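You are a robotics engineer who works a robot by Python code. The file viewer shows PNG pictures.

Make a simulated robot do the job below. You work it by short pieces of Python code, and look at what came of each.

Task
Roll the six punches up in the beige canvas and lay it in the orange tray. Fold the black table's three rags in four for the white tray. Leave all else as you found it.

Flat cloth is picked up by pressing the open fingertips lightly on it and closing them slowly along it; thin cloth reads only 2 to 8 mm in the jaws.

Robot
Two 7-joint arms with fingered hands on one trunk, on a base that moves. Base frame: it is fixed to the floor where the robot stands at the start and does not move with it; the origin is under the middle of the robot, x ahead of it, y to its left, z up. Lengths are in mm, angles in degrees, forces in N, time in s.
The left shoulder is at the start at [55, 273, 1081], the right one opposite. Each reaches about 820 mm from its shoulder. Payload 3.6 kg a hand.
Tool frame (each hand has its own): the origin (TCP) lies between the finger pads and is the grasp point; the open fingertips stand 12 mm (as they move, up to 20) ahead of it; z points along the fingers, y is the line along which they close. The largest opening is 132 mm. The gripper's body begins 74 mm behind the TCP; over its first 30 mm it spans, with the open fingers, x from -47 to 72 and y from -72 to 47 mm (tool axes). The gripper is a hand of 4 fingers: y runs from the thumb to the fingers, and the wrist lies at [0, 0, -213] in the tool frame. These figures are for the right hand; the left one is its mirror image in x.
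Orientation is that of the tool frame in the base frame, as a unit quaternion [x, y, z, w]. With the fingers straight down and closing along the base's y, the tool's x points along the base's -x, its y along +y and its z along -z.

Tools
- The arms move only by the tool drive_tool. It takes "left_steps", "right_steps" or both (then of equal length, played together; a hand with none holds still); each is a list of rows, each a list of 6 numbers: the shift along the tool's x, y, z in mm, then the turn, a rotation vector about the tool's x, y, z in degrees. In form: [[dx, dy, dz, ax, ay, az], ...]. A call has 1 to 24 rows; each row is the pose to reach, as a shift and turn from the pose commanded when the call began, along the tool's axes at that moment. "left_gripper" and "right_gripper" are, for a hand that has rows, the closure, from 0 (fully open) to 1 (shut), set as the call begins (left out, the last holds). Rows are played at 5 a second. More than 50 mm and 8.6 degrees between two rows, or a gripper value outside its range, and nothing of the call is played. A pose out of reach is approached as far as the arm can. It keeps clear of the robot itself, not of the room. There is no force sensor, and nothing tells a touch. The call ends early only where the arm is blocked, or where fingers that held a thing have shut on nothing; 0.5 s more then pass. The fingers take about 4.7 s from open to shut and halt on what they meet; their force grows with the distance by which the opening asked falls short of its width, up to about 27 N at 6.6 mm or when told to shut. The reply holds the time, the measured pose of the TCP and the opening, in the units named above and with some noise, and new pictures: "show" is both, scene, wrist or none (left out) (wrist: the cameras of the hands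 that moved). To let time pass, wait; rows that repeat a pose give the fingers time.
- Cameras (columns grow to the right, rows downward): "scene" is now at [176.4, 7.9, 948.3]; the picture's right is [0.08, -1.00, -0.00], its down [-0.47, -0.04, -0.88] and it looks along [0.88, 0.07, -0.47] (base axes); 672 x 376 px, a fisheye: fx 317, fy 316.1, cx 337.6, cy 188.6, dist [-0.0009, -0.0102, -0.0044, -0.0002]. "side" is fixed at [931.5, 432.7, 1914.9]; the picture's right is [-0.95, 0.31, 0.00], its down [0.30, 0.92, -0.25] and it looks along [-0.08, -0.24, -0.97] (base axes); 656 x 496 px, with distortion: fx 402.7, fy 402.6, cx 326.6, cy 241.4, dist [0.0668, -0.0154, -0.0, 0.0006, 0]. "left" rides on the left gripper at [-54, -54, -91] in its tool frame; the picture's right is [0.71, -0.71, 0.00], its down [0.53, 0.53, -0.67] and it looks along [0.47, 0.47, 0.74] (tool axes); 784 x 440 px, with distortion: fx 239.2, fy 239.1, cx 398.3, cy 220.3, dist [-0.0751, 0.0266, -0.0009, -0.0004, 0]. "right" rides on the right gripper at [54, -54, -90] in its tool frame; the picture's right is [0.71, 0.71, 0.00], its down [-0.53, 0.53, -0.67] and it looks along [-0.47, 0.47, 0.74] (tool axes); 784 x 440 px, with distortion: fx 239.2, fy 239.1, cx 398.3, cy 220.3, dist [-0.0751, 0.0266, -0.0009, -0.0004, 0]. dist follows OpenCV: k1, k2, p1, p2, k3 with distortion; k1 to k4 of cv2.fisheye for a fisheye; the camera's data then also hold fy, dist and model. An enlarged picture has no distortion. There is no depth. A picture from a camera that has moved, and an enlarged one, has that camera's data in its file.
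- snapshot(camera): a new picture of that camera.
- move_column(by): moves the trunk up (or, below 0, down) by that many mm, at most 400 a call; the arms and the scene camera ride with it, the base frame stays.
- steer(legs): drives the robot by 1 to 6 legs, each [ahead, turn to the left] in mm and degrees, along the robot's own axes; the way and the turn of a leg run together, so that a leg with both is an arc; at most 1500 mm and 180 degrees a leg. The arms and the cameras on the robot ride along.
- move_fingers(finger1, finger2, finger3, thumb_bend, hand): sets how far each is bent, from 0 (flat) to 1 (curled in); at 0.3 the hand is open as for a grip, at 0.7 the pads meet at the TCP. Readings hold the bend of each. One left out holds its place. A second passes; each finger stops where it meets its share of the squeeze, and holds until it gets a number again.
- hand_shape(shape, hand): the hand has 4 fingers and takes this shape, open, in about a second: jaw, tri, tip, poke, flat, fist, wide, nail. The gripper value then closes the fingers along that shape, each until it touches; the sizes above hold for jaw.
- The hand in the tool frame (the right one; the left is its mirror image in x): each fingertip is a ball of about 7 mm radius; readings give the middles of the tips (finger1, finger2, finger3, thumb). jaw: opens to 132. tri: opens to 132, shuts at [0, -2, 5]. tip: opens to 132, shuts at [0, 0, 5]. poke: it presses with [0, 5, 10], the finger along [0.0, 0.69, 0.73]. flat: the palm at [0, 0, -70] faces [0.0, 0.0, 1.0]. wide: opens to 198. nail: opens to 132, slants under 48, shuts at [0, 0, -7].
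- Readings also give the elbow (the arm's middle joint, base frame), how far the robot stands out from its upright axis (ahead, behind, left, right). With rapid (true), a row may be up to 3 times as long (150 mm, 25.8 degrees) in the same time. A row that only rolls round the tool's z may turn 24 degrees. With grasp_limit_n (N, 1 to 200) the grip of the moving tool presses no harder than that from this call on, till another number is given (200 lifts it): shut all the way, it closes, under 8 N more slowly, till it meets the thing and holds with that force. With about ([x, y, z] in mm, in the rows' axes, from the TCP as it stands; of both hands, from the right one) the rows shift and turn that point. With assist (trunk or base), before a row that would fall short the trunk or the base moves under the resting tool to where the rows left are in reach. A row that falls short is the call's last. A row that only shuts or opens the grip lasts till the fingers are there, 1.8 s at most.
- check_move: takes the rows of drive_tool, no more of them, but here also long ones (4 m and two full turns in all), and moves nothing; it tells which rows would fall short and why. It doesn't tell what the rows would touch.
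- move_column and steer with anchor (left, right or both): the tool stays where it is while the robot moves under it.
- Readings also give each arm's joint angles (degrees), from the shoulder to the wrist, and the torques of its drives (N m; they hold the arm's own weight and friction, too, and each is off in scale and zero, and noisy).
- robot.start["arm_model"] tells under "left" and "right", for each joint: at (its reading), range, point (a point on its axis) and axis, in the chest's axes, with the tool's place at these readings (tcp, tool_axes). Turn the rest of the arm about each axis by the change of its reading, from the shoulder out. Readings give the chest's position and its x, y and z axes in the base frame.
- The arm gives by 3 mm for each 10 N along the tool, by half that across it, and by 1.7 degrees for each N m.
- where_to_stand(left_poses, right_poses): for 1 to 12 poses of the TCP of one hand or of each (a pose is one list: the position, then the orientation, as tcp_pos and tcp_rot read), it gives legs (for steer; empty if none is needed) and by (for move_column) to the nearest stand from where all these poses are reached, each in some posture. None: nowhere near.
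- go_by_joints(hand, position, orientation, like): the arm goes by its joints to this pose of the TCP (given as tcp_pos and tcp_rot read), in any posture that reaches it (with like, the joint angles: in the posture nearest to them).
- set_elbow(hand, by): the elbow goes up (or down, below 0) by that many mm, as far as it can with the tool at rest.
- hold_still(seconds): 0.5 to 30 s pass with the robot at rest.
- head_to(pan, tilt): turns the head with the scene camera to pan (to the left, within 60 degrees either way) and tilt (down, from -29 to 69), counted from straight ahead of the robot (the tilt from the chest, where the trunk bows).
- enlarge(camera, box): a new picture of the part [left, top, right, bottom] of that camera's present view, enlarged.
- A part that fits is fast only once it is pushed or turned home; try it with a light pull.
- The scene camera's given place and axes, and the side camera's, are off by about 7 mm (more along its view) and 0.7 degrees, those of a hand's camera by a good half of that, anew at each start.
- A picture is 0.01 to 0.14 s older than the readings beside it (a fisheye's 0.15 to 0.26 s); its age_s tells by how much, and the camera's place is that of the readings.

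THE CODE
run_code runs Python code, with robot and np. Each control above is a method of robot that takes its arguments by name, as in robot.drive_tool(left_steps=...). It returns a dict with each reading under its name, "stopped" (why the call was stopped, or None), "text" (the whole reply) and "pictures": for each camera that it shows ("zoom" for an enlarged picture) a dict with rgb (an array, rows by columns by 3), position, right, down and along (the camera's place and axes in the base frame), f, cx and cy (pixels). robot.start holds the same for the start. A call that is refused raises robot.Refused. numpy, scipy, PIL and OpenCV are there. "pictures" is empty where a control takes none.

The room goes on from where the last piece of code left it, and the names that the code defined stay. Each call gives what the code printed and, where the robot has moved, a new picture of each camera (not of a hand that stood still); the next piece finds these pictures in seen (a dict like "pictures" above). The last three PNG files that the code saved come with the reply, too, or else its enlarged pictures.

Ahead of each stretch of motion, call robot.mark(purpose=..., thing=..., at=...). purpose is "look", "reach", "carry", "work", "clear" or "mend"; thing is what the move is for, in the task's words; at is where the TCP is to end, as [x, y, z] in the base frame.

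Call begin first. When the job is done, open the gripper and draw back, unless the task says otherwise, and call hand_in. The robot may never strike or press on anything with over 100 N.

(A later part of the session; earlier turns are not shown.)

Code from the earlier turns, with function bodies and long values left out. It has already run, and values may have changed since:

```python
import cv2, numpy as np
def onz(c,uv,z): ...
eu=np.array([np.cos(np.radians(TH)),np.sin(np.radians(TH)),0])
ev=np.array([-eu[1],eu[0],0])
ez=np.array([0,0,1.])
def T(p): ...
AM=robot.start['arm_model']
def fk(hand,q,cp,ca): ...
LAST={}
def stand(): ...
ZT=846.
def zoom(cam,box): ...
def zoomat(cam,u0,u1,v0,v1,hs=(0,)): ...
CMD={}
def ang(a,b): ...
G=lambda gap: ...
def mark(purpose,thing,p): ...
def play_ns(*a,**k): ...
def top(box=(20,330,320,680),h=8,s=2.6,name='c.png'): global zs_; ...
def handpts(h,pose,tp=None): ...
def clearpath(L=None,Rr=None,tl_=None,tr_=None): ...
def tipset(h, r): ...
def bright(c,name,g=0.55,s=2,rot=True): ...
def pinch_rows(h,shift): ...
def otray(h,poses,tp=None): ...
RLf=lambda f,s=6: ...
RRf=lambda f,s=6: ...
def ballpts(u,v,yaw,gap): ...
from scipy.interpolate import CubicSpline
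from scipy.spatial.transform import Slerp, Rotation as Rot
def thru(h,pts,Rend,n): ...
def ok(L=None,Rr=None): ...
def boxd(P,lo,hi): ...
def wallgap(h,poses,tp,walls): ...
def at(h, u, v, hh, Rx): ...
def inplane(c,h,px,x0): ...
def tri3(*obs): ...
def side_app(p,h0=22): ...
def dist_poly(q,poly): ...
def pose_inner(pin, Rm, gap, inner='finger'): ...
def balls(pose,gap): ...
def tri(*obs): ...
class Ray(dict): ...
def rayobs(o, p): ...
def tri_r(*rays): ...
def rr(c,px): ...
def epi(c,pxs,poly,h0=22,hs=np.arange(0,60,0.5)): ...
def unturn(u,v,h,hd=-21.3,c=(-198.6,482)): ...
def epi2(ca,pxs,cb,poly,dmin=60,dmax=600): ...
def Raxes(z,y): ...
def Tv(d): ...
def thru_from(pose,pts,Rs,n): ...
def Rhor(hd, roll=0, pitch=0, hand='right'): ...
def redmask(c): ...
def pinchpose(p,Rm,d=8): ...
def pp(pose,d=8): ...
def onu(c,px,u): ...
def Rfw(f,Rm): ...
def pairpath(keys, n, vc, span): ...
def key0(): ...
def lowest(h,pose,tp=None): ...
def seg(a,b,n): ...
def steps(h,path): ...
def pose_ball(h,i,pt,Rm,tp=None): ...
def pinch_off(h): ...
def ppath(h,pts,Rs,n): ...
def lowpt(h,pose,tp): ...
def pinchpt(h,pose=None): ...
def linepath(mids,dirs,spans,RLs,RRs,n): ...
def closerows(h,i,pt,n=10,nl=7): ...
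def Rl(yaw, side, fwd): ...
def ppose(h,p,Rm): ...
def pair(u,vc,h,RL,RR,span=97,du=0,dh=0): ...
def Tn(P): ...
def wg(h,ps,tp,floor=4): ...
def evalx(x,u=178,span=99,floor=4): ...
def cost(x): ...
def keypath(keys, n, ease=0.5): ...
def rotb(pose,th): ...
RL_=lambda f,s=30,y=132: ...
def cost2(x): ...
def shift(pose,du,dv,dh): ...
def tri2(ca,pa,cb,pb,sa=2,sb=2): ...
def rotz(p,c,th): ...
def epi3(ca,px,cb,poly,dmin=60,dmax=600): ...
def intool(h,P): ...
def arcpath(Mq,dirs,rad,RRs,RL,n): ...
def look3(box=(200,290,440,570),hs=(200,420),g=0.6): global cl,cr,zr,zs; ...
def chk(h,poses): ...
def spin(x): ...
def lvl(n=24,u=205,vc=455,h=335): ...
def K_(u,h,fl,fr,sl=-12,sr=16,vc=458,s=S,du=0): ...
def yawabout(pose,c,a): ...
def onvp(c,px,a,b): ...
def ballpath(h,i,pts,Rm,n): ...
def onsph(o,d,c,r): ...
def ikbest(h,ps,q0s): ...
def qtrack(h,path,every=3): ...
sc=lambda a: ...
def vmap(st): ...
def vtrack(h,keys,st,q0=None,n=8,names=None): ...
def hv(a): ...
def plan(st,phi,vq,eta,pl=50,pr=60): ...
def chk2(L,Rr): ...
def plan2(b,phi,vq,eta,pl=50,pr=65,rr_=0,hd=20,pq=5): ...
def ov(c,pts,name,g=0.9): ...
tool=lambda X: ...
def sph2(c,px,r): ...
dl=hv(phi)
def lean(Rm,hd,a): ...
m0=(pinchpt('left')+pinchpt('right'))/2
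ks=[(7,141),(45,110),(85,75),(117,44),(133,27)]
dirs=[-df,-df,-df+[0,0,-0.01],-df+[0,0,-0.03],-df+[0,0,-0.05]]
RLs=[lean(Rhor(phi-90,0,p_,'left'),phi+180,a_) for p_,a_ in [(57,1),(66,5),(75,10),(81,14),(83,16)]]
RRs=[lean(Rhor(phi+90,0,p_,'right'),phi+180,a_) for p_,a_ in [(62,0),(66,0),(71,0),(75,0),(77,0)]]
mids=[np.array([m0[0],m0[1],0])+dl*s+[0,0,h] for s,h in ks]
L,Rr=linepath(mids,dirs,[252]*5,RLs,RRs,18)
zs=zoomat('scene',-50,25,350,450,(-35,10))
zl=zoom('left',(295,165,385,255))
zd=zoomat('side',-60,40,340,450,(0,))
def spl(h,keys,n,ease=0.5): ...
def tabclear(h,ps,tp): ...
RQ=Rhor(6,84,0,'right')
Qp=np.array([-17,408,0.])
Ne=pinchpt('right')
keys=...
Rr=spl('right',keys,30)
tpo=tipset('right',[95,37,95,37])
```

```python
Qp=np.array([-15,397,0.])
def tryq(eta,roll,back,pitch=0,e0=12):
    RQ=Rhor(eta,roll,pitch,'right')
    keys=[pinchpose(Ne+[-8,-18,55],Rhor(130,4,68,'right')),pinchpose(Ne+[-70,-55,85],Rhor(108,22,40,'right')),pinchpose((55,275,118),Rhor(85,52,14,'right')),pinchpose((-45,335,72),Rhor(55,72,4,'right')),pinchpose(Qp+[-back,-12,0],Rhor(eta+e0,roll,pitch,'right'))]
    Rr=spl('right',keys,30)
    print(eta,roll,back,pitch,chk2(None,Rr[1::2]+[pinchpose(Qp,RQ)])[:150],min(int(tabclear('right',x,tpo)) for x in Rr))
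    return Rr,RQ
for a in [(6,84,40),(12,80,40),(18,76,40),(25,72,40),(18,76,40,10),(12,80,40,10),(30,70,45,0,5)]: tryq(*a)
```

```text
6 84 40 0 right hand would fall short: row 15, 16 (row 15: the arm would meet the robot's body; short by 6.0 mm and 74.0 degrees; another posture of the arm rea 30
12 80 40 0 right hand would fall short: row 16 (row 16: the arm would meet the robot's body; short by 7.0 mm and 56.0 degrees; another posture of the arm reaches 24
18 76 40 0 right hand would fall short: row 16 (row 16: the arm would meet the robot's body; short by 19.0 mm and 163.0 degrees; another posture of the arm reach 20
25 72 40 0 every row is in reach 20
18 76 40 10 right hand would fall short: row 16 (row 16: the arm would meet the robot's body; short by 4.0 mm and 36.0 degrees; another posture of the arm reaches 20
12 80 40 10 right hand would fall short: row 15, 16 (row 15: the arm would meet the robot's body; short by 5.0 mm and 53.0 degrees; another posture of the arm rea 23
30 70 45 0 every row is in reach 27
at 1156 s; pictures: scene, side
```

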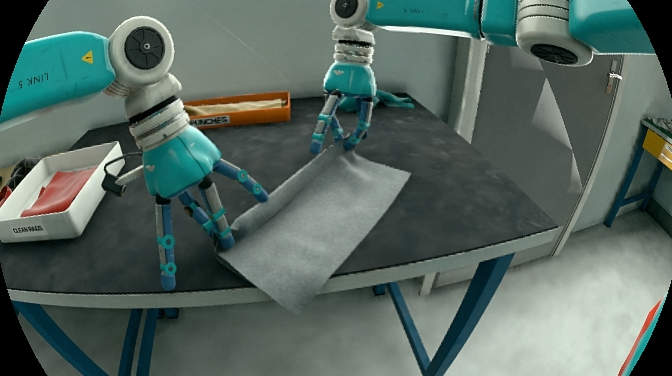

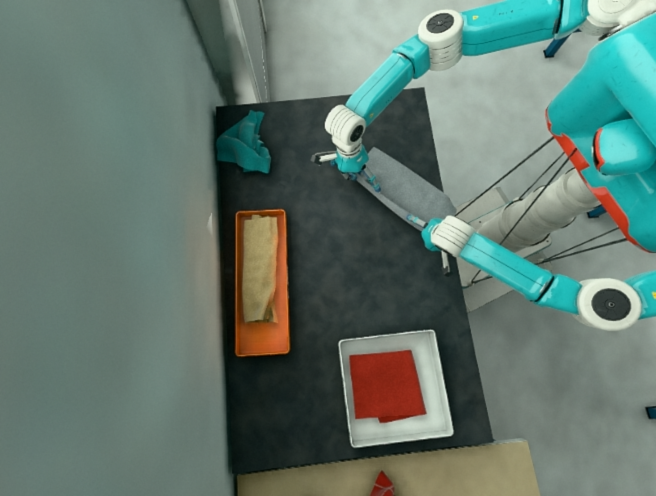

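```python
def Rax(hd,a): return Rot.from_rotvec(np.radians(a)*(eu*np.cos(np.radians(hd))+ev*np.sin(np.radians(hd))))
def Rzz(a): return Rot.from_rotvec(np.radians(a)*ez)
def liftkeys(RQ,Qp,Rend,hemhd=46):
    # rotation about the hem so that the strip's direction (hemhd-90) turns down
    R1=Rax(hemhd,35)*RQ; R2=Rzz(12)*Rax(hemhd,75)*RQ; R3=Slerp([0,1],Rot.concatenate([Rzz(30)*Rax(hemhd,90)*RQ,Rend]))(0.35)
    return [pinchpose(Qp+[22,-8,60],R1),pinchpose(Qp+[62,-18,140],R2),pinchpose(Qp+[105,-22,235],R3),pinchpose((130,377,320),Rend)]
print(Tv(Rax(46,90).apply(eu*hv(-44)[0]+ev*hv(-44)[1])))
def tryq(eta,roll,back,pitch,via,e0=10):
    RQ=Rhor(eta,roll,pitch,'right')
    keys=[pinchpose(Ne+[-8,-18,55],Rhor(130,4,68,'right'))]+via+[pinchpose(Qp+[-back,-12,0],Rhor(eta+e0,roll,pitch,'right'))]
    Rr=spl('right',keys,30)
    print(eta,roll,back,pitch,chk2(None,Rr[1::2]+[pinchpose(Qp,RQ)]+liftkeys(RQ,Qp,Rl(-90,40,5)))[:190],min(int(tabclear('right',x,tpo)) for x in Rr))
    return Rr,RQ
V1=[pinchpose(Ne+[-70,-55,85],Rhor(108,22,40,'right')),pinchpose((55,275,118),Rhor(85,52,14,'right')),pinchpose((-45,335,72),Rhor(55,72,4,'right'))]
V2=[pinchpose((150,290,110),Rhor(95,25,50,'right')),pinchpose((50,320,105),Rhor(65,55,30,'right')),pinchpose((-45,360,65),Rhor(40,72,14,'right'))]
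V3=[pinchpose((150,270,110),Rhor(110,35,35,'right')),pinchpose((40,310,105),Rhor(85,70,8,'right')),pinchpose((-55,365,45),Rhor(55,78,0,'right'))]
for V in (V1,V2,V3):
    for a in [(14,78,38,0),(20,75,38,0),(25,72,38,0),(20,75,38,10)]: tryq(*a,V)
    print()
```

```text
[ 0. -0. -1.]
14 78 38 0 right hand would fall short: row 16, 17 (row 16: the arm would meet the robot's body; short by 7.0 mm and 58.0 degrees; another posture of the arm reaches the last pose; with assist the robo 24
20 75 38 0 every row is in reach 20
25 72 38 0 right hand would fall short: row 17, 18 (row 17: the arm would meet the robot's body; short by 2.0 mm and 10.0 degrees; another posture of the arm reaches the last pose; with assist the robo 21
20 75 38 10 right hand would fall short: row 16, 17, 18, 19, 20 (row 16: the arm would meet the robot's body; short by 4.0 mm and 37.0 degrees; another posture of the arm reaches the last pose; with ass 20

14 78 38 0 right hand would fall short: row 16, 17, 18, 19, 20 (row 16: the arm would meet the robot's body; short by 10.0 mm and 90.0 degrees; another posture of the arm reaches the last pose; with as 24
20 75 38 0 right hand would fall short: row 18, 19, 20 (row 18: joint 3, 5 at its end (1 is at the shoulder); short by 66.0 mm and 37.0 degrees; another posture of the arm reaches the last pose; with a 20
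25 72 38 0 right hand would fall short: row 17, 18, 19, 20 (row 17: the arm would meet the robot's body; short by 2.0 mm and 10.0 degrees; another posture of the arm reaches the last pose; with assist  21
20 75 38 10 right hand would fall short: row 16, 17, 18, 19, 20 (row 16: the arm would meet the robot's body; short by 4.0 mm and 37.0 degrees; another posture of the arm reaches the last pose; with ass 20

14 78 38 0 right hand would fall short: row 16, 17 (row 16: the arm would meet the robot's body; short by 7.0 mm and 57.0 degrees; another posture of the arm reaches the last pose; with assist the robo 18
20 75 38 0 every row is in reach 18
25 72 38 0 right hand would fall short: row 17, 18 (row 17: the arm would meet the robot's body; short by 2.0 mm and 10.0 degrees; another posture of the arm reaches the last pose; with assist the robo 21
20 75 38 10 right hand would fall short: row 16, 17 (row 16: the arm would meet the robot's body; short by 6.0 mm and 53.0 degrees; another posture of the arm reaches the last pose; with assist the robo 18
at 1156 s; pictures: scene, side
```

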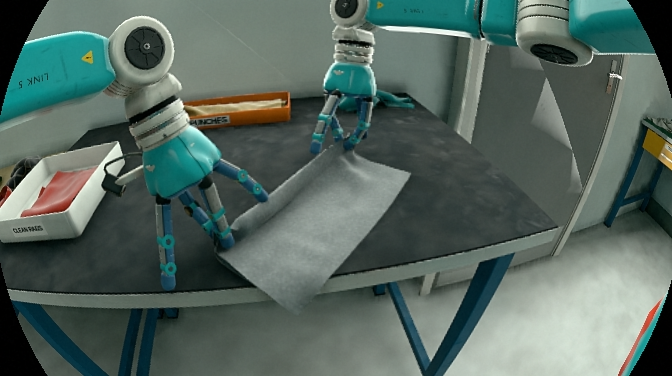

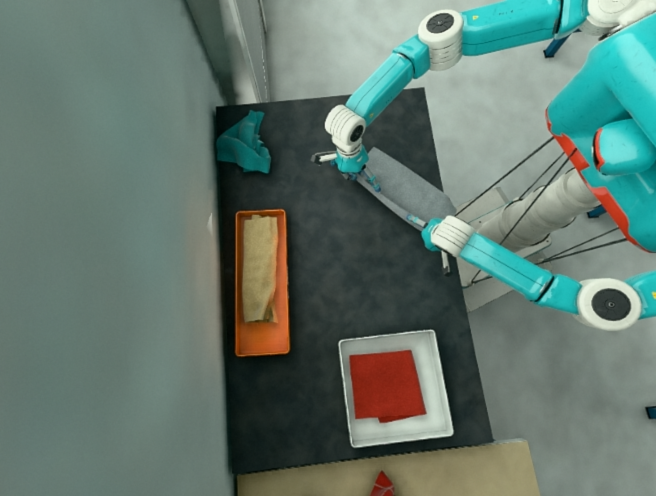

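```python
def liftkeys(RQ,Qp,Rend,hemhd=46):
    R0=Rax(hemhd,10)*RQ;R1=Rax(hemhd,33)*RQ; R2=Rzz(12)*Rax(hemhd,75)*RQ; R3=Slerp([0,1],Rot.concatenate([Rzz(30)*Rax(hemhd,90)*RQ,Rend]))(0.35)
    return [pinchpose(Qp+[6,-8,24],R0),pinchpose(Qp+[35,-25,66],R1),pinchpose(Qp+[80,-35,140],R2),pinchpose(Qp+[118,-30,235],R3),pinchpose((130,377,320),Rend)]
for V in (V1,V3):
    for a in [(20,75,38,0),(23,74,38,0),(26,72,38,0),(30,70,38,0),(26,72,38,-5)]: tryq(*a,V)
    print()
```

```text
20 75 38 0 right hand would fall short: row 17, 18 (row 17: the arm would meet the robot's body; short by 3.0 mm and 42.0 degrees; another posture of the arm reaches the last pose; with assist the robo 20
23 74 38 0 right hand would fall short: row 17, 18 (row 17: the arm would meet the robot's body; short by 3.0 mm and 44.0 degrees; another posture of the arm reaches the last pose; with assist the robo 19
26 72 38 0 right hand would fall short: row 18, 19 (row 18: joint 3, 6 at its end (1 is at the shoulder); short by 3.0 mm and 12.0 degrees; another posture of the arm reaches the last pose; with assist 20
30 70 38 0 right hand would fall short: row 18, 19 (row 18: joint 3, 6 at its end (1 is at the shoulder); short by 4.0 mm and 19.0 degrees; another posture of the arm reaches the last pose; with assist 22
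26 72 38 -5 right hand would fall short: row 18, 19 (row 18: the arm would meet the robot's body; short by 4.0 mm and 22.0 degrees; another posture of the arm reaches the last pose; with assist the robo 20

20 75 38 0 right hand would fall short: row 17, 18 (row 17: the arm would meet the robot's body; short by 3.0 mm and 41.0 degrees; another posture of the arm reaches the last pose; with assist the robo 18
23 74 38 0 right hand would fall short: row 17, 18 (row 17: the arm would meet the robot's body; short by 3.0 mm and 44.0 degrees; another posture of the arm reaches the last pose; with assist the robo 19
26 72 38 0 right hand would fall short: row 18, 19 (row 18: joint 3, 6 at its end (1 is at the shoulder); short by 3.0 mm and 12.0 degrees; another posture of the arm reaches the last pose; with assist 20
30 70 38 0 right hand would fall short: row 18, 19 (row 18: joint 3, 6 at its end (1 is at the shoulder); short by 4.0 mm and 19.0 degrees; another posture of the arm reaches the last pose; with assist 21
26 72 38 -5 right hand would fall short: row 18, 19 (row 18: the arm would meet the robot's body; short by 3.0 mm and 22.0 degrees; another posture of the arm reaches the last pose; with assist the robo 20
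at 1156 s; pictures: scene, side
```

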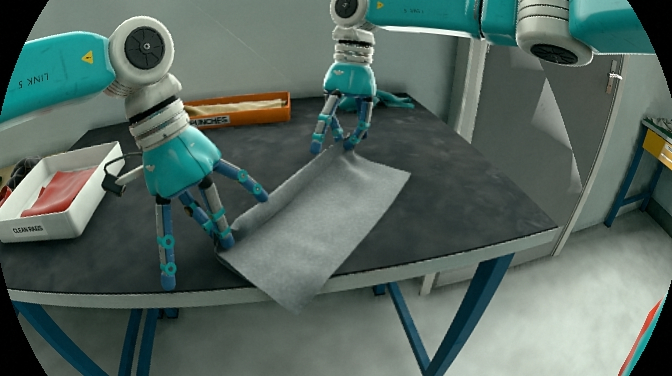

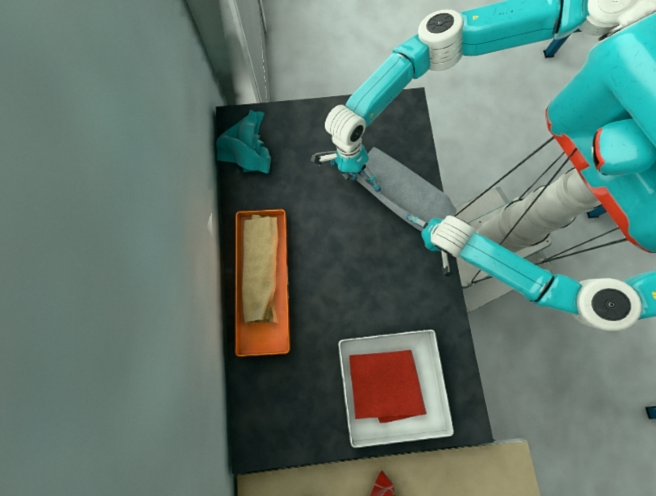

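```python
def after(legs,dz=0):
    u,v,hd=stand()
    for a,t in legs:
        n=50
        for i in range(n): hd+=t/n/2;u+=a/n*np.cos(np.radians(hd));v+=a/n*np.sin(np.radians(hd));hd+=t/n/2
    return (u,v,hd,dz)
Mq=pinchpt('left')
def tryst(legs,dz,eta,roll,V=V3,back=40):
    st=after(legs,dz);f,g,gi=vmap(st);RQ=Rhor(eta,roll,0,'right')
    keys=[pinchpose(Ne+[-30,-25,70],Rhor(125,10,60,'right'))]+V+[pinchpose(Qp+[-back,-12,0],Rhor(eta+8,roll,0,'right'))]
    Rr=spl('right',keys,30)[5::2]+[pinchpose(Qp,RQ)];lk=liftkeys(RQ,Qp,Rl(-90,40,5))
    lk[-1]=pinchpose((90,380,320),Rl(-90,40,5));lk[-2]=shift(lk[-2],-25,0,0)
    L=[CMD['left']]*len(Rr)+[ppose('left',Mq+[5,-5,20],Rl(145,-12,0)),ppose('left',(85,445,75),Rl(160,-14,5)),ppose('left',(105,455,145),Rl(185,-18,8)),ppose('left',(105,470,235),Rl(210,-20,10)),ppose('left',(90,485,320),Rl(226,-20,10))]
    print(legs,dz,eta,np.round(st),chk2([f(x) for x in L],[f(x) for x in Rr+lk]).replace('\n',' | ')[:330].replace('another posture of the arm reaches the last pose; with assist the robot looks for a place from which the rows are in reach','AP'))
for legs,dz in [([[-50,0]],0),([[-60,-8]],0),([[-90,-12]],0),([[-70,-20]],0),([[-110,-20]],0),([[0,-20]],0)]:
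    for eta,roll in [(8,83),(20,75)]: tryst(legs,dz,eta,roll)
```

```text
[[-50, 0]] 0 8 [-443.  358.   20.    0.] right hand would fall short: row 13, 14, 15, 17, 18, 19 (row 13: the arm would meet the robot's body; short by 2.0 mm and 52.0 degrees; AP)
[[-50, 0]] 0 20 [-443.  358.   20.    0.] right hand would fall short: row 15, 16 (row 15: the arm would meet the robot's body; short by 3.0 mm and 36.0 degrees; AP)
[[-60, -8]] 0 8 [-454.  359.   12.    0.] right hand would fall short: row 1, 2, 13, 14, 15, 17, 18, 19 (row 1: the arm is stretched; short by 33.0 mm and 9.0 degrees; AP)
[[-60, -8]] 0 20 [-454.  359.   12.    0.] right hand would fall short: row 1, 2, 14 (row 1: the arm is stretched; short by 35.0 mm and 9.0 degrees; AP)
[[-90, -12]] 0 8 [-483.  354.    8.    0.] right hand would fall short: row 1, 2, 3, 4, 5, 6, 12, 14, 15, 17, 18, 19 (row 1: the arm is stretched; short by 98.0 mm and 17.0 degrees; another posture of the arm reaches the last pose; with assist the robot looks for a place from which the rows are in reac
[[-90, -12]] 0 20 [-483.  354.    8.    0.] right hand would fall short: row 1, 2, 3, 4, 5, 6, 7, 13, 16 (row 1: the arm is stretched; short by 99.0 mm and 16.0 degrees; AP)
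[[-70, -20]] 0 8 [-465.  363.    0.    0.] right hand would fall short: row 1, 2, 3, 4, 5, 6, 7, 12, 14, 15, 16, 17 (row 1: the arm is stretched; short by 143.0 mm and 16.0 degrees; another posture of the arm reaches the last pose; with assist the robot looks for a place from which the rows are in reac
[[-70, -20]] 0 20 [-465.  363.    0.    0.] right hand would fall short: row 1, 2, 3, 4, 5, 6, 7, 13, 16, 17 (row 1: the arm is stretched; short by 144.0 mm and 15.0 degrees; AP)
[[-110, -20]] 0 8 [-504.  356.    0.    0.] right hand would fall short: row 1, 2, 3, 4, 5, 6, 7, 8, 15, 16, 17, 18, 19 (row 1: the arm is stretched; short by 181.0 mm and 18.0 degrees; another posture of the arm reaches the last pose; with assist the robot looks for a place from which the rows are in r
[[-110, -20]] 0 20 [-504.  356.    0.    0.] right hand would fall short: row 1, 2, 3, 4, 5, 6, 7, 8, 9, 13, 15, 16, 17 (row 1: the arm is stretched; short by 181.0 mm and 17.0 degrees; another posture of the arm reaches the last pose; with assist the robot looks for a place from which the rows are in re
[[0, -20]] 0 8 [-396.  376.    0.    0.] right hand would fall short: row 1, 2, 14, 15, 16, 17 (row 1: the arm is stretched; short by 45.0 mm and 6.0 degrees; AP)
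[[0, -20]] 0 20 [-396.  376.    0.    0.] right hand would fall short: row 1, 2, 13, 16, 17 (row 1: the arm is stretched; short by 48.0 mm and 6.0 degrees; AP)
at 1156 s; pictures: scene, side
```

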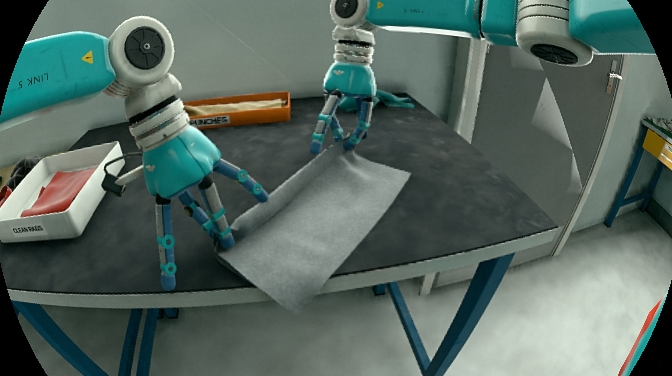

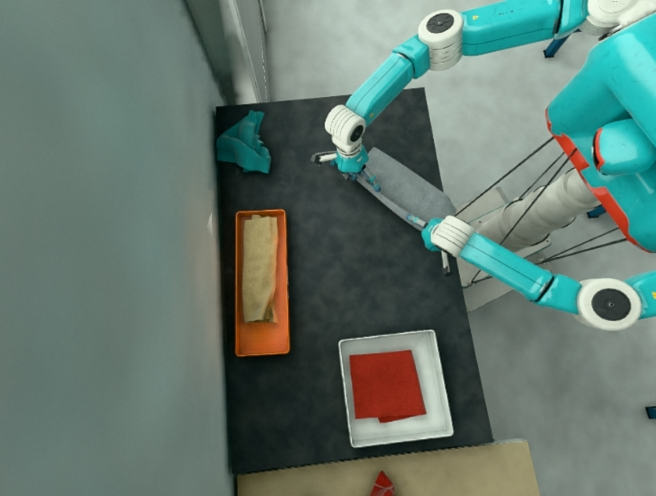

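```python
from scipy.optimize import least_squares
cp=np.array(LAST['chest position']);ca=LAST['chest axes']
print(np.array(AM['right']['range']).tolist())
def swv(h,q):
    pts=fk(h,q,cp,ca)[2];S,E,Wr=pts[1],pts[3],pts[5];a=(Wr-S)/np.linalg.norm(Wr-S)
    out=np.array(ca[1])*(1 if h=='left' else -1); e=E-S;e-=a*(e@a)
    r=out-a*(out@a);r/=np.linalg.norm(r);s=np.cross(a,r)*(1 if h=='right' else -1)
    return np.degrees(np.arctan2(e@s,e@r))
def iksw(h,ps,sw,q0):
    Rm=ps[1].as_matrix()
    def res(q):
        t,Rt,pts,_=fk(h,q,cp,ca)
        return np.r_[ps[0]-t,200*Rot.from_matrix(Rm@Rt.T).as_rotvec(),((swv(h,q)-sw+180)%360-180)*2]
    r=least_squares(res,np.array(q0,float),max_nfev=60);q=(r.x+180)%360-180
    return q,np.linalg.norm(r.fun)
def wb(q):
    q=q.copy()
    if q[5]<0: q[4]+=180;q[6]+=180;q[5]*=-1
    return (q+180)%360-180
print('now',swv('right',LAST['right_joint angles']))
RQ=Rhor(15,78,0,'right')
poses=[('v1',V3[0]),('v2',V3[1]),('v3',V3[2]),('pre',pinchpose(Qp+[-40,-12,0],Rhor(23,78,0,'right'))),('Q',pinchpose(Qp,RQ))]+[('l%d'%i,x) for i,x in enumerate(liftkeys(RQ,Qp,Rl(-90,40,5)))]
for sw in (-45,-20,5,30):
    q=np.array(LAST['right_joint angles'],float);print('swivel',sw)
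    for nm,ps in poses:
        q,e=iksw('right',ps,sw,q);pts=fk('right',q,cp,ca)[2];print(' ',nm,wb(q).round(0),round(e),T(pts[3]).round(0))
```

```text
[[-66.0, 170.0], [-23.0, 147.0], [-147.0, 147.0], [2.0, 144.0], [-164.0, 164.0], [-115.0, 115.0], [-172.0, 172.0]]
now 19.02703864690359
swivel -45
  v1 [  92.   66. -133.   81.   14.   56.   -4.] 0 [ 28.   8. 440.]
  v2 [  84.   66. -145.  114.   75.   60.  -29.] 0 [ 24.  -9. 407.]
  v3 [  53.   41. -131.  121.  108.   92.  -69.] 0 [  5.  56. 224.]
  pre [  42.   19. -120.  104.  129.  119.  -75.] 0 [-57. 142. 137.]
  Q [  47.   15. -118.   99.  141.  122.  -70.] 0 [-47. 172. 151.]
  l0 [  51.   19. -117.  110.  146.  122.  -63.] 0 [-23. 164. 174.]
  l1 [  64.   30. -116.  128.  161.  116.  -39.] 0 [ 28. 143. 251.]
  l2 [  98.   60. -133.  141.  162.   61.    7.] 0 [ 37.  44. 460.]
  l3 [ 126.   72. -143.  124.   64.    8.  117.] 0 [-26.   1. 562.]
  l4 [ 136.   68. -137.  108.  -18.   31. -149.] 0 [-46.  24. 603.]
swivel -20
  v1 [ 69.  73. -95.  82. -16.  56.  18.] 0 [  6. -42. 383.]
  v2 [  56.   79. -106.  115.   55.   39.  -17.] 0 [-30. -87. 357.]
  v3 [  33.   52. -107.  122.   99.   70.  -75.] 0 [-56. -29. 195.]
  pre [  25.   26. -102.  105.  111.  101.  -86.] 0 [-113.   71.  103.]
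  Q [  30.   21. -100.   99.  120.  106.  -84.] 0 [-96. 107. 109.]
  l0 [ 33.  25. -99. 110. 126. 108. -80.] 0 [-75.  95. 125.]
  l1 [ 44.  36. -97. 128. 145. 106. -61.] 0 [-20.  68. 183.]
  l2 [ 68.  71. -98. 142. 173.  56. -21.] 0 [ 11. -35. 373.]
  l3 [  90.   84.  -97.  125.  -81.   17. -105.] 0 [-21. -62. 467.]
  l4 [ 107.   77.  -96.  109.  -54.   44. -120.] 0 [-13. -22. 518.]
swivel 5
  v1 [ 45.  68. -55.  82. -43.  65.  36.] 0 [-17. -61. 308.]
  v2 [ 17.  75. -55. 115.  13.  26.  20.] 0 [-100. -128.  280.]
  v3 [  9.  52. -78. 122.  90.  47. -77.] 0 [-149.  -79.  161.]
  pre [  7.  26. -83. 105.  98.  81. -91.] 0 [-196.   28.   81.]
  Q [ 13.  21. -81.  99. 105.  88. -92.] 0 [-173.   67.   78.]
  l0 [ 15.  25. -80. 110. 112.  89. -90.] 0 [-157.   52.   87.]
  l1 [ 22.  35. -77. 128. 134.  91. -79.] 0 [-102.   24.  124.]
  l2 [  35.   66.  -59.  141. -174.   55.  -51.] 0 [-41. -71. 268.]
  l3 [  49.   75.  -44.  124.  -92.   41. -102.] 0 [-23. -79. 352.]
  l4 [  74.   71.  -51.  108.  -74.   64. -108.] 0 [ 14. -27. 418.]
swivel 30
  v1 [ 32.  56. -25.  81. -64.  79.  46.] 0 [-38. -46. 236.]
  v2 [ -2.  59. -25. 114. -40.  31.  66.] 0 [-166. -120.  199.]
  v3 [-12.  43. -52. 121.  77.  24. -72.] 0 [-253.  -83.  132.]
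  pre [-11.  21. -64. 105.  84.  60. -92.] 0 [-292.   21.   74.]
  Q [ -4.  16. -63.  99.  90.  68. -95.] 0 [-263.   60.   63.]
  l0 [ -3.  19. -63. 110. 101.  69. -97.] 0 [-254.   44.   67.]
  l1 [  3.  27. -59. 128. 128.  73. -94.] 0 [-205.   17.   82.]
  l2 [  14.   50.  -34.  140. -163.   60.  -80.] 0 [-107.  -57.  170.]
  l3 [  33.   57.  -18.  123. -100.   64. -106.] 0 [-32. -47. 247.]
  l4 [  58.   56.  -23.  107.  -88.   84. -105.] 0 [ 29.  11. 328.]
at 1156 s; pictures: none, as the robot has not moved
```

```python
def nb(q):
    q=wb(q);q[4]+=180;q[6]+=180;q[5]*=-1;return (q+180)%360-180
def jpath(h,Qs,n,ease=0.5):
    Qs=np.array(Qs,float);d=np.r_[0,np.cumsum(np.linalg.norm(np.diff(Qs,axis=0),axis=1))];c=CubicSpline(d/d[-1],Qs,bc_type='natural')
    xs=np.linspace(0,1,n+1)[1:];xs=np.minimum(1,xs-ease*0.2*np.sin(2*np.pi*xs)/(2*np.pi));out=[];qs=[]
    for x in xs:
        t,Rt,_,_=fk(h,c(x),cp,ca);out.append((t,Rot.from_matrix(Rt)));qs.append(c(x))
    return out,np.array(qs)
q0=np.array(LAST['right_joint angles'],float)
print('fk err',fk('right',q0,cp,ca)[0]-CMD['right'][0])
def mk(eta,roll,sw1,sw2,n=32):
    RQ=Rhor(eta,roll,0,'right');pre=pinchpose(Qp+[-40,-10,0],Rhor(eta+5,roll,0,'right'))
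    qa=wb(iksw('right',pinchpose(Ne+[-12,-18,58],Rhor(128,5,66,'right')),20,q0)[0])
    qb=wb(iksw('right',pinchpose((110,262,125),Rhor(100,42,24,'right')),sw1,qa)[0])
    qd=nb(iksw('right',pre,sw2,[0,25,-70,105,-90,-70,88])[0])
    qc=nb(iksw('right',pinchpose((-50,335,80),Rhor(52,74,6,'right')),(sw1+sw2)/2,qd)[0])
    P,qs=jpath('right',[q0,qa,qb,qc,qd],n);P[-1]=pre
    return P,qs,RQ
for eta,roll,sw1,sw2 in [(15,78,30,20),(15,78,20,10),(10,82,30,25),(20,75,30,20),(15,78,40,30)]:
    P,qs,RQ=mk(eta,roll,sw1,sw2)
    print(eta,sw1,sw2,steps('right',P),min(int(tabclear('right',x,tpo)) for x in P),min(clearpath(None,P,None,tpo)),chk2(None,P[1::2]+[pinchpose(Qp,RQ)]+liftkeys(RQ,Qp,Rl(-90,40,5)))[:150])
print(qs[::3].round(0))
```

```text
fk err [-1.2  0.5  1.7]
15 30 20 (np.float64(27.1), np.float64(7.8)) 21 85 right hand would fall short: row 16, 17, 18, 19, 20, 21, 22 (row 16: the arm would meet the robot's body; short by 6.0 mm and 69.0 degrees; another po
15 20 10 (np.float64(27.3), np.float64(8.0)) 15 85 right hand would fall short: row 16, 17, 18, 19, 20, 21, 22 (row 16: the arm would meet the robot's body; short by 6.0 mm and 70.0 degrees; another po
10 30 25 (np.float64(27.4), np.float64(7.9)) 18 85 right hand would fall short: row 15, 16, 17, 18, 19, 20, 21, 22 (row 15: the arm would meet the robot's body; short by 5.0 mm and 58.0 degrees; anothe
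20 30 20 (np.float64(26.6), np.float64(7.6)) 24 86 right hand would fall short: row 18, 19, 20, 21, 22 (row 18: the arm would meet the robot's body; short by 3.0 mm and 41.0 degrees; another posture of
15 40 30 (np.float64(27.3), np.float64(7.7)) 22 85 right hand would fall short: row 16, 17, 18, 19, 20, 21, 22 (row 16: the arm would meet the robot's body; short by 6.0 mm and 69.0 degrees; another po
[[ 59.  44. -49.  57. -94.  89.  -1.]
 [ 55.  52. -41.  65. -80.  92.  13.]
 [ 44.  55. -29.  74. -71.  91.  30.]
 [ 28.  55. -16.  85. -66.  83.  48.]
 [ 11.  54.  -9.  98. -63.  68.  61.]
 [ -4.  53. -13. 114. -61.  45.  67.]
 [-14.  53. -23. 127. -62.  19.  69.]
 [-19.  50. -37. 134. -65.  -7.  69.]
 [-19.  43. -48. 132. -72. -29.  72.]
 [-16.  34. -56. 122. -81. -46.  78.]
 [-12.  23. -63. 108. -92. -59.  85.]]
at 1156 s; pictures: scene, side
```

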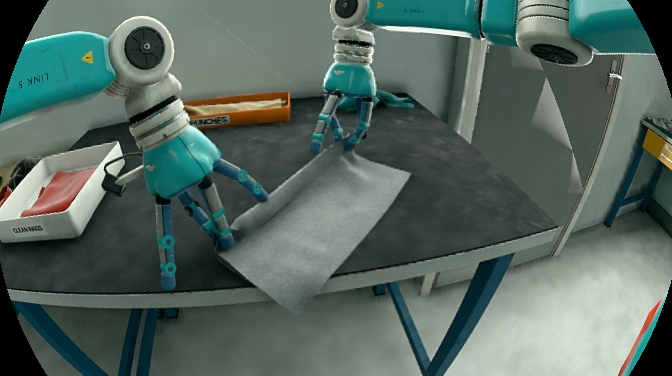

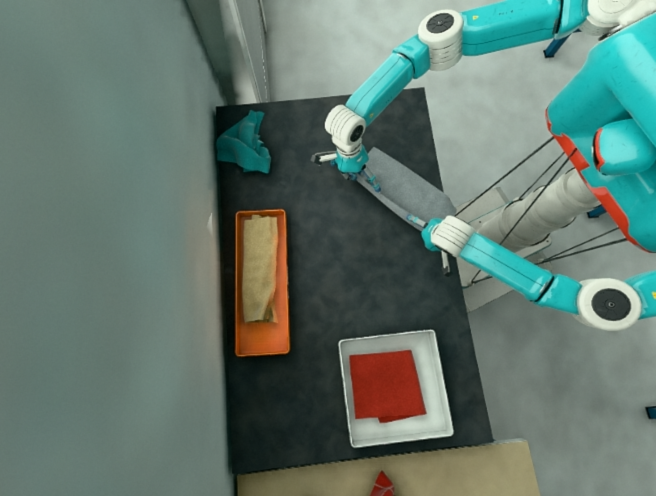

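```python
pl_=lambda ps:[float(x) for x in ps[0]]+[float(x) for x in ps[1].as_quat()]
for eta,roll in [(5,84),(12,80),(18,76)]:
    RQ=Rhor(eta,roll,0,'right');ps=[pinchpose(Qp+[-45,-8,0],RQ),pinchpose(Qp,RQ)]+liftkeys(RQ,Qp,Rl(-90,40,5))
    r=robot.where_to_stand(right_poses=[pl_(x) for x in ps]);print(eta,r['text'][:300])
    print('   direct',chk2(None,[ps[0]])[:260])
```

```text
5 legs: []
by: 0.0
   direct right hand would fall short: row 1 (row 1: the arm would meet the robot's body; short by 72.0 mm and 37.0 degrees; another posture of the arm reaches the last pose; with assist the robot looks for a place from which the rows are in reach)
12 legs: []
by: 0.0
   direct right hand would fall short: row 1 (row 1: the arm would meet the robot's body; short by 74.0 mm and 39.0 degrees; another posture of the arm reaches the last pose; with assist the robot looks for a place from which the rows are in reach)
18 legs: []
by: 0.0
   direct right hand would fall short: row 1 (row 1: the arm would meet the robot's body; short by 77.0 mm and 43.0 degrees; another posture of the arm reaches the last pose; with assist the robot looks for a place from which the rows are in reach)
at 1156 s; pictures: scene, side
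```

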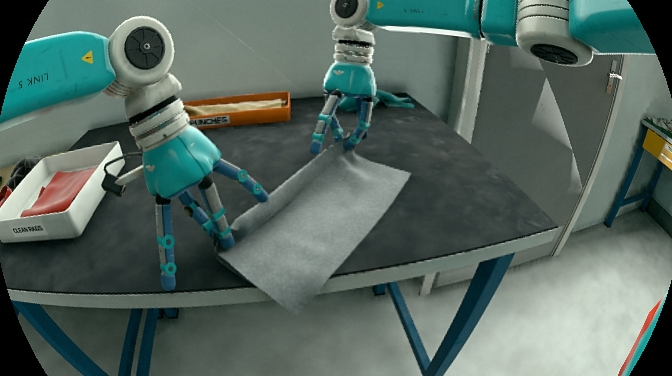

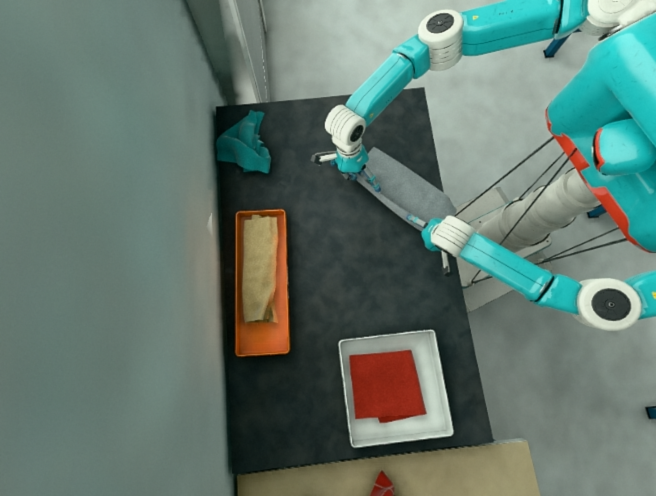

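```python
P,qs,RQ=mk(10,82,25,15,n=30)
i=int(np.argmax(qs[:,5]<22));print(i,qs[i].round(0),T(P[i][0]))
path=[CMD['right']]*2+[shift(CMD['right'],0,0,2),shift(CMD['right'],0,-1,6)]+P[:i+1]
print(len(path),steps('right',path),chk2(None,path[2:]))
mark('clear','grey rag',P[3][0]);play_ns(None,path[:8],gr=G(60),quiet=True)
mark('reach','grey rag',pinchpose(Qp,RQ)[0]);play_ns(None,path[8:]);print('elbow',T(LAST['right_elbow']))
zs=zoomat('scene',-60,260,180,480,(-30,40));bright(zs,'a.png',0.7,2,False)
```

```text
15 [ -2.  66. -32. 121. -55.  22.  69.] [  9.5 298.4  79. ]
20 (np.float64(28.4), np.float64(8.5)) every row is in reach
right tcp [  8.9 298.3  78.8] err [-0.6 -0.  -0.2] rot err 0.3 gap 60.8 tip h [ 35.5 108.2 127.1  47.8] q [ -7.  59. -23. 121. -68.  29.  79.]
elbow [-186.4 -128.4  200.9]
at 1162 s; pictures: scene, right, side, a.png
```

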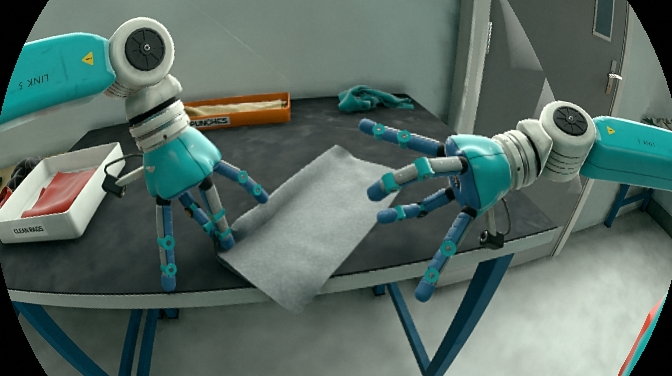

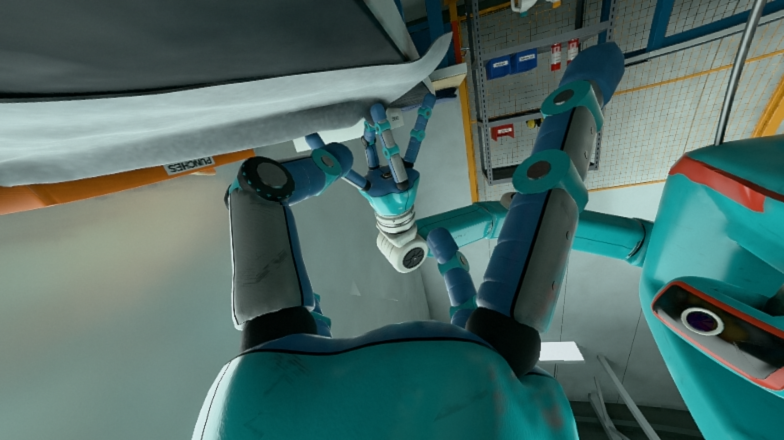

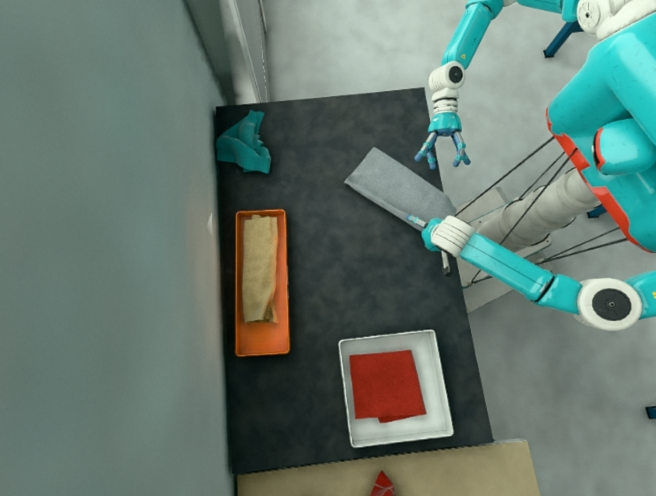

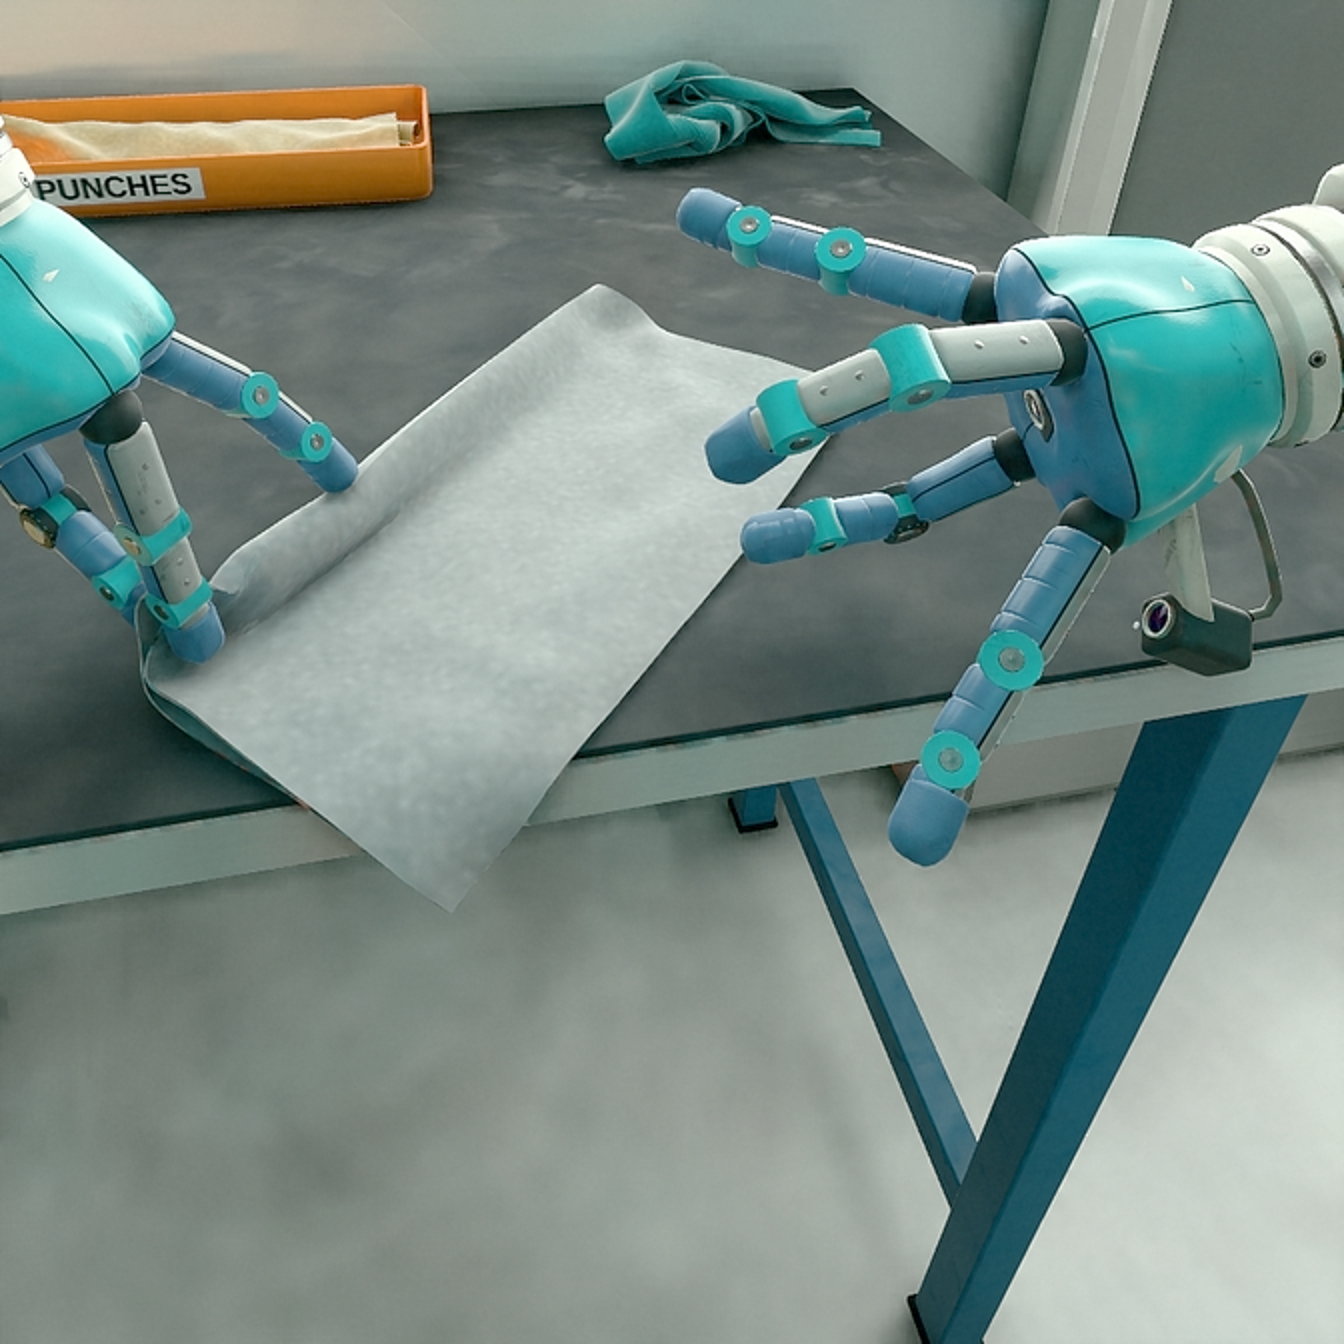

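```python
zr=zoom('right',(330,15,470,110));bright(zr,'a.png',0.8,2,False)
zr2=zoom('right',(100,30,400,150));bright(zr2,'b.png',0.8,2,False)
cp=np.array(LAST['chest position']);ca=LAST['chest axes'];q0=np.array(LAST['right_joint angles'],float);print(swv('right',q0))
RQ=Rhor(10,82,0,'right');pre=pinchpose(Qp+[-48,-12,2],Rhor(14,82,0,'right'))
for sw in (10,25):
    qd=nb(iksw('right',pre,sw,[0,25,-70,105,-90,-70,88])[0]);P,qs=jpath('right',[q0,(q0+qd)/2,qd],14,0)
    print(sw,qd.round(0),[int(tabclear('right',x,tpo)) for x in P],[T(x[0]).round(0).tolist() for x in P[::3]],steps('right',P))
    print(chk2(None,P+[pinchpose(Qp,RQ)]+liftkeys(RQ,Qp,Rl(-90,40,5))))
```

```text
30.883892738115403
10 [  3.  19. -80. 101. -85. -87.  90.] [9, 4, -9, -10, -11, -12, -10, -6, -1, -1, 0, 2, 20, 47] [[19.0, 311.0, 69.0], [38.0, 342.0, 34.0], [31.0, 364.0, 6.0], [-0.0, 379.0, -7.0], [-51.0, 384.0, -3.0]] (np.float64(20.7), np.float64(7.3))
every row is in reach
25 [ -7.  16. -69. 101. -93. -75.  89.] [9, 1, -10, -10, -11, -12, -9, 0, -2, -4, -3, 0, 21, 47] [[18.0, 308.0, 67.0], [33.0, 333.0, 28.0], [25.0, 353.0, -1.0], [-5.0, 369.0, -13.0], [-52.0, 381.0, -5.0]] (np.float64(20.0), np.float64(7.0))
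every row is in reach
at 1162 s; pictures: scene, side, a.png, b.png
```

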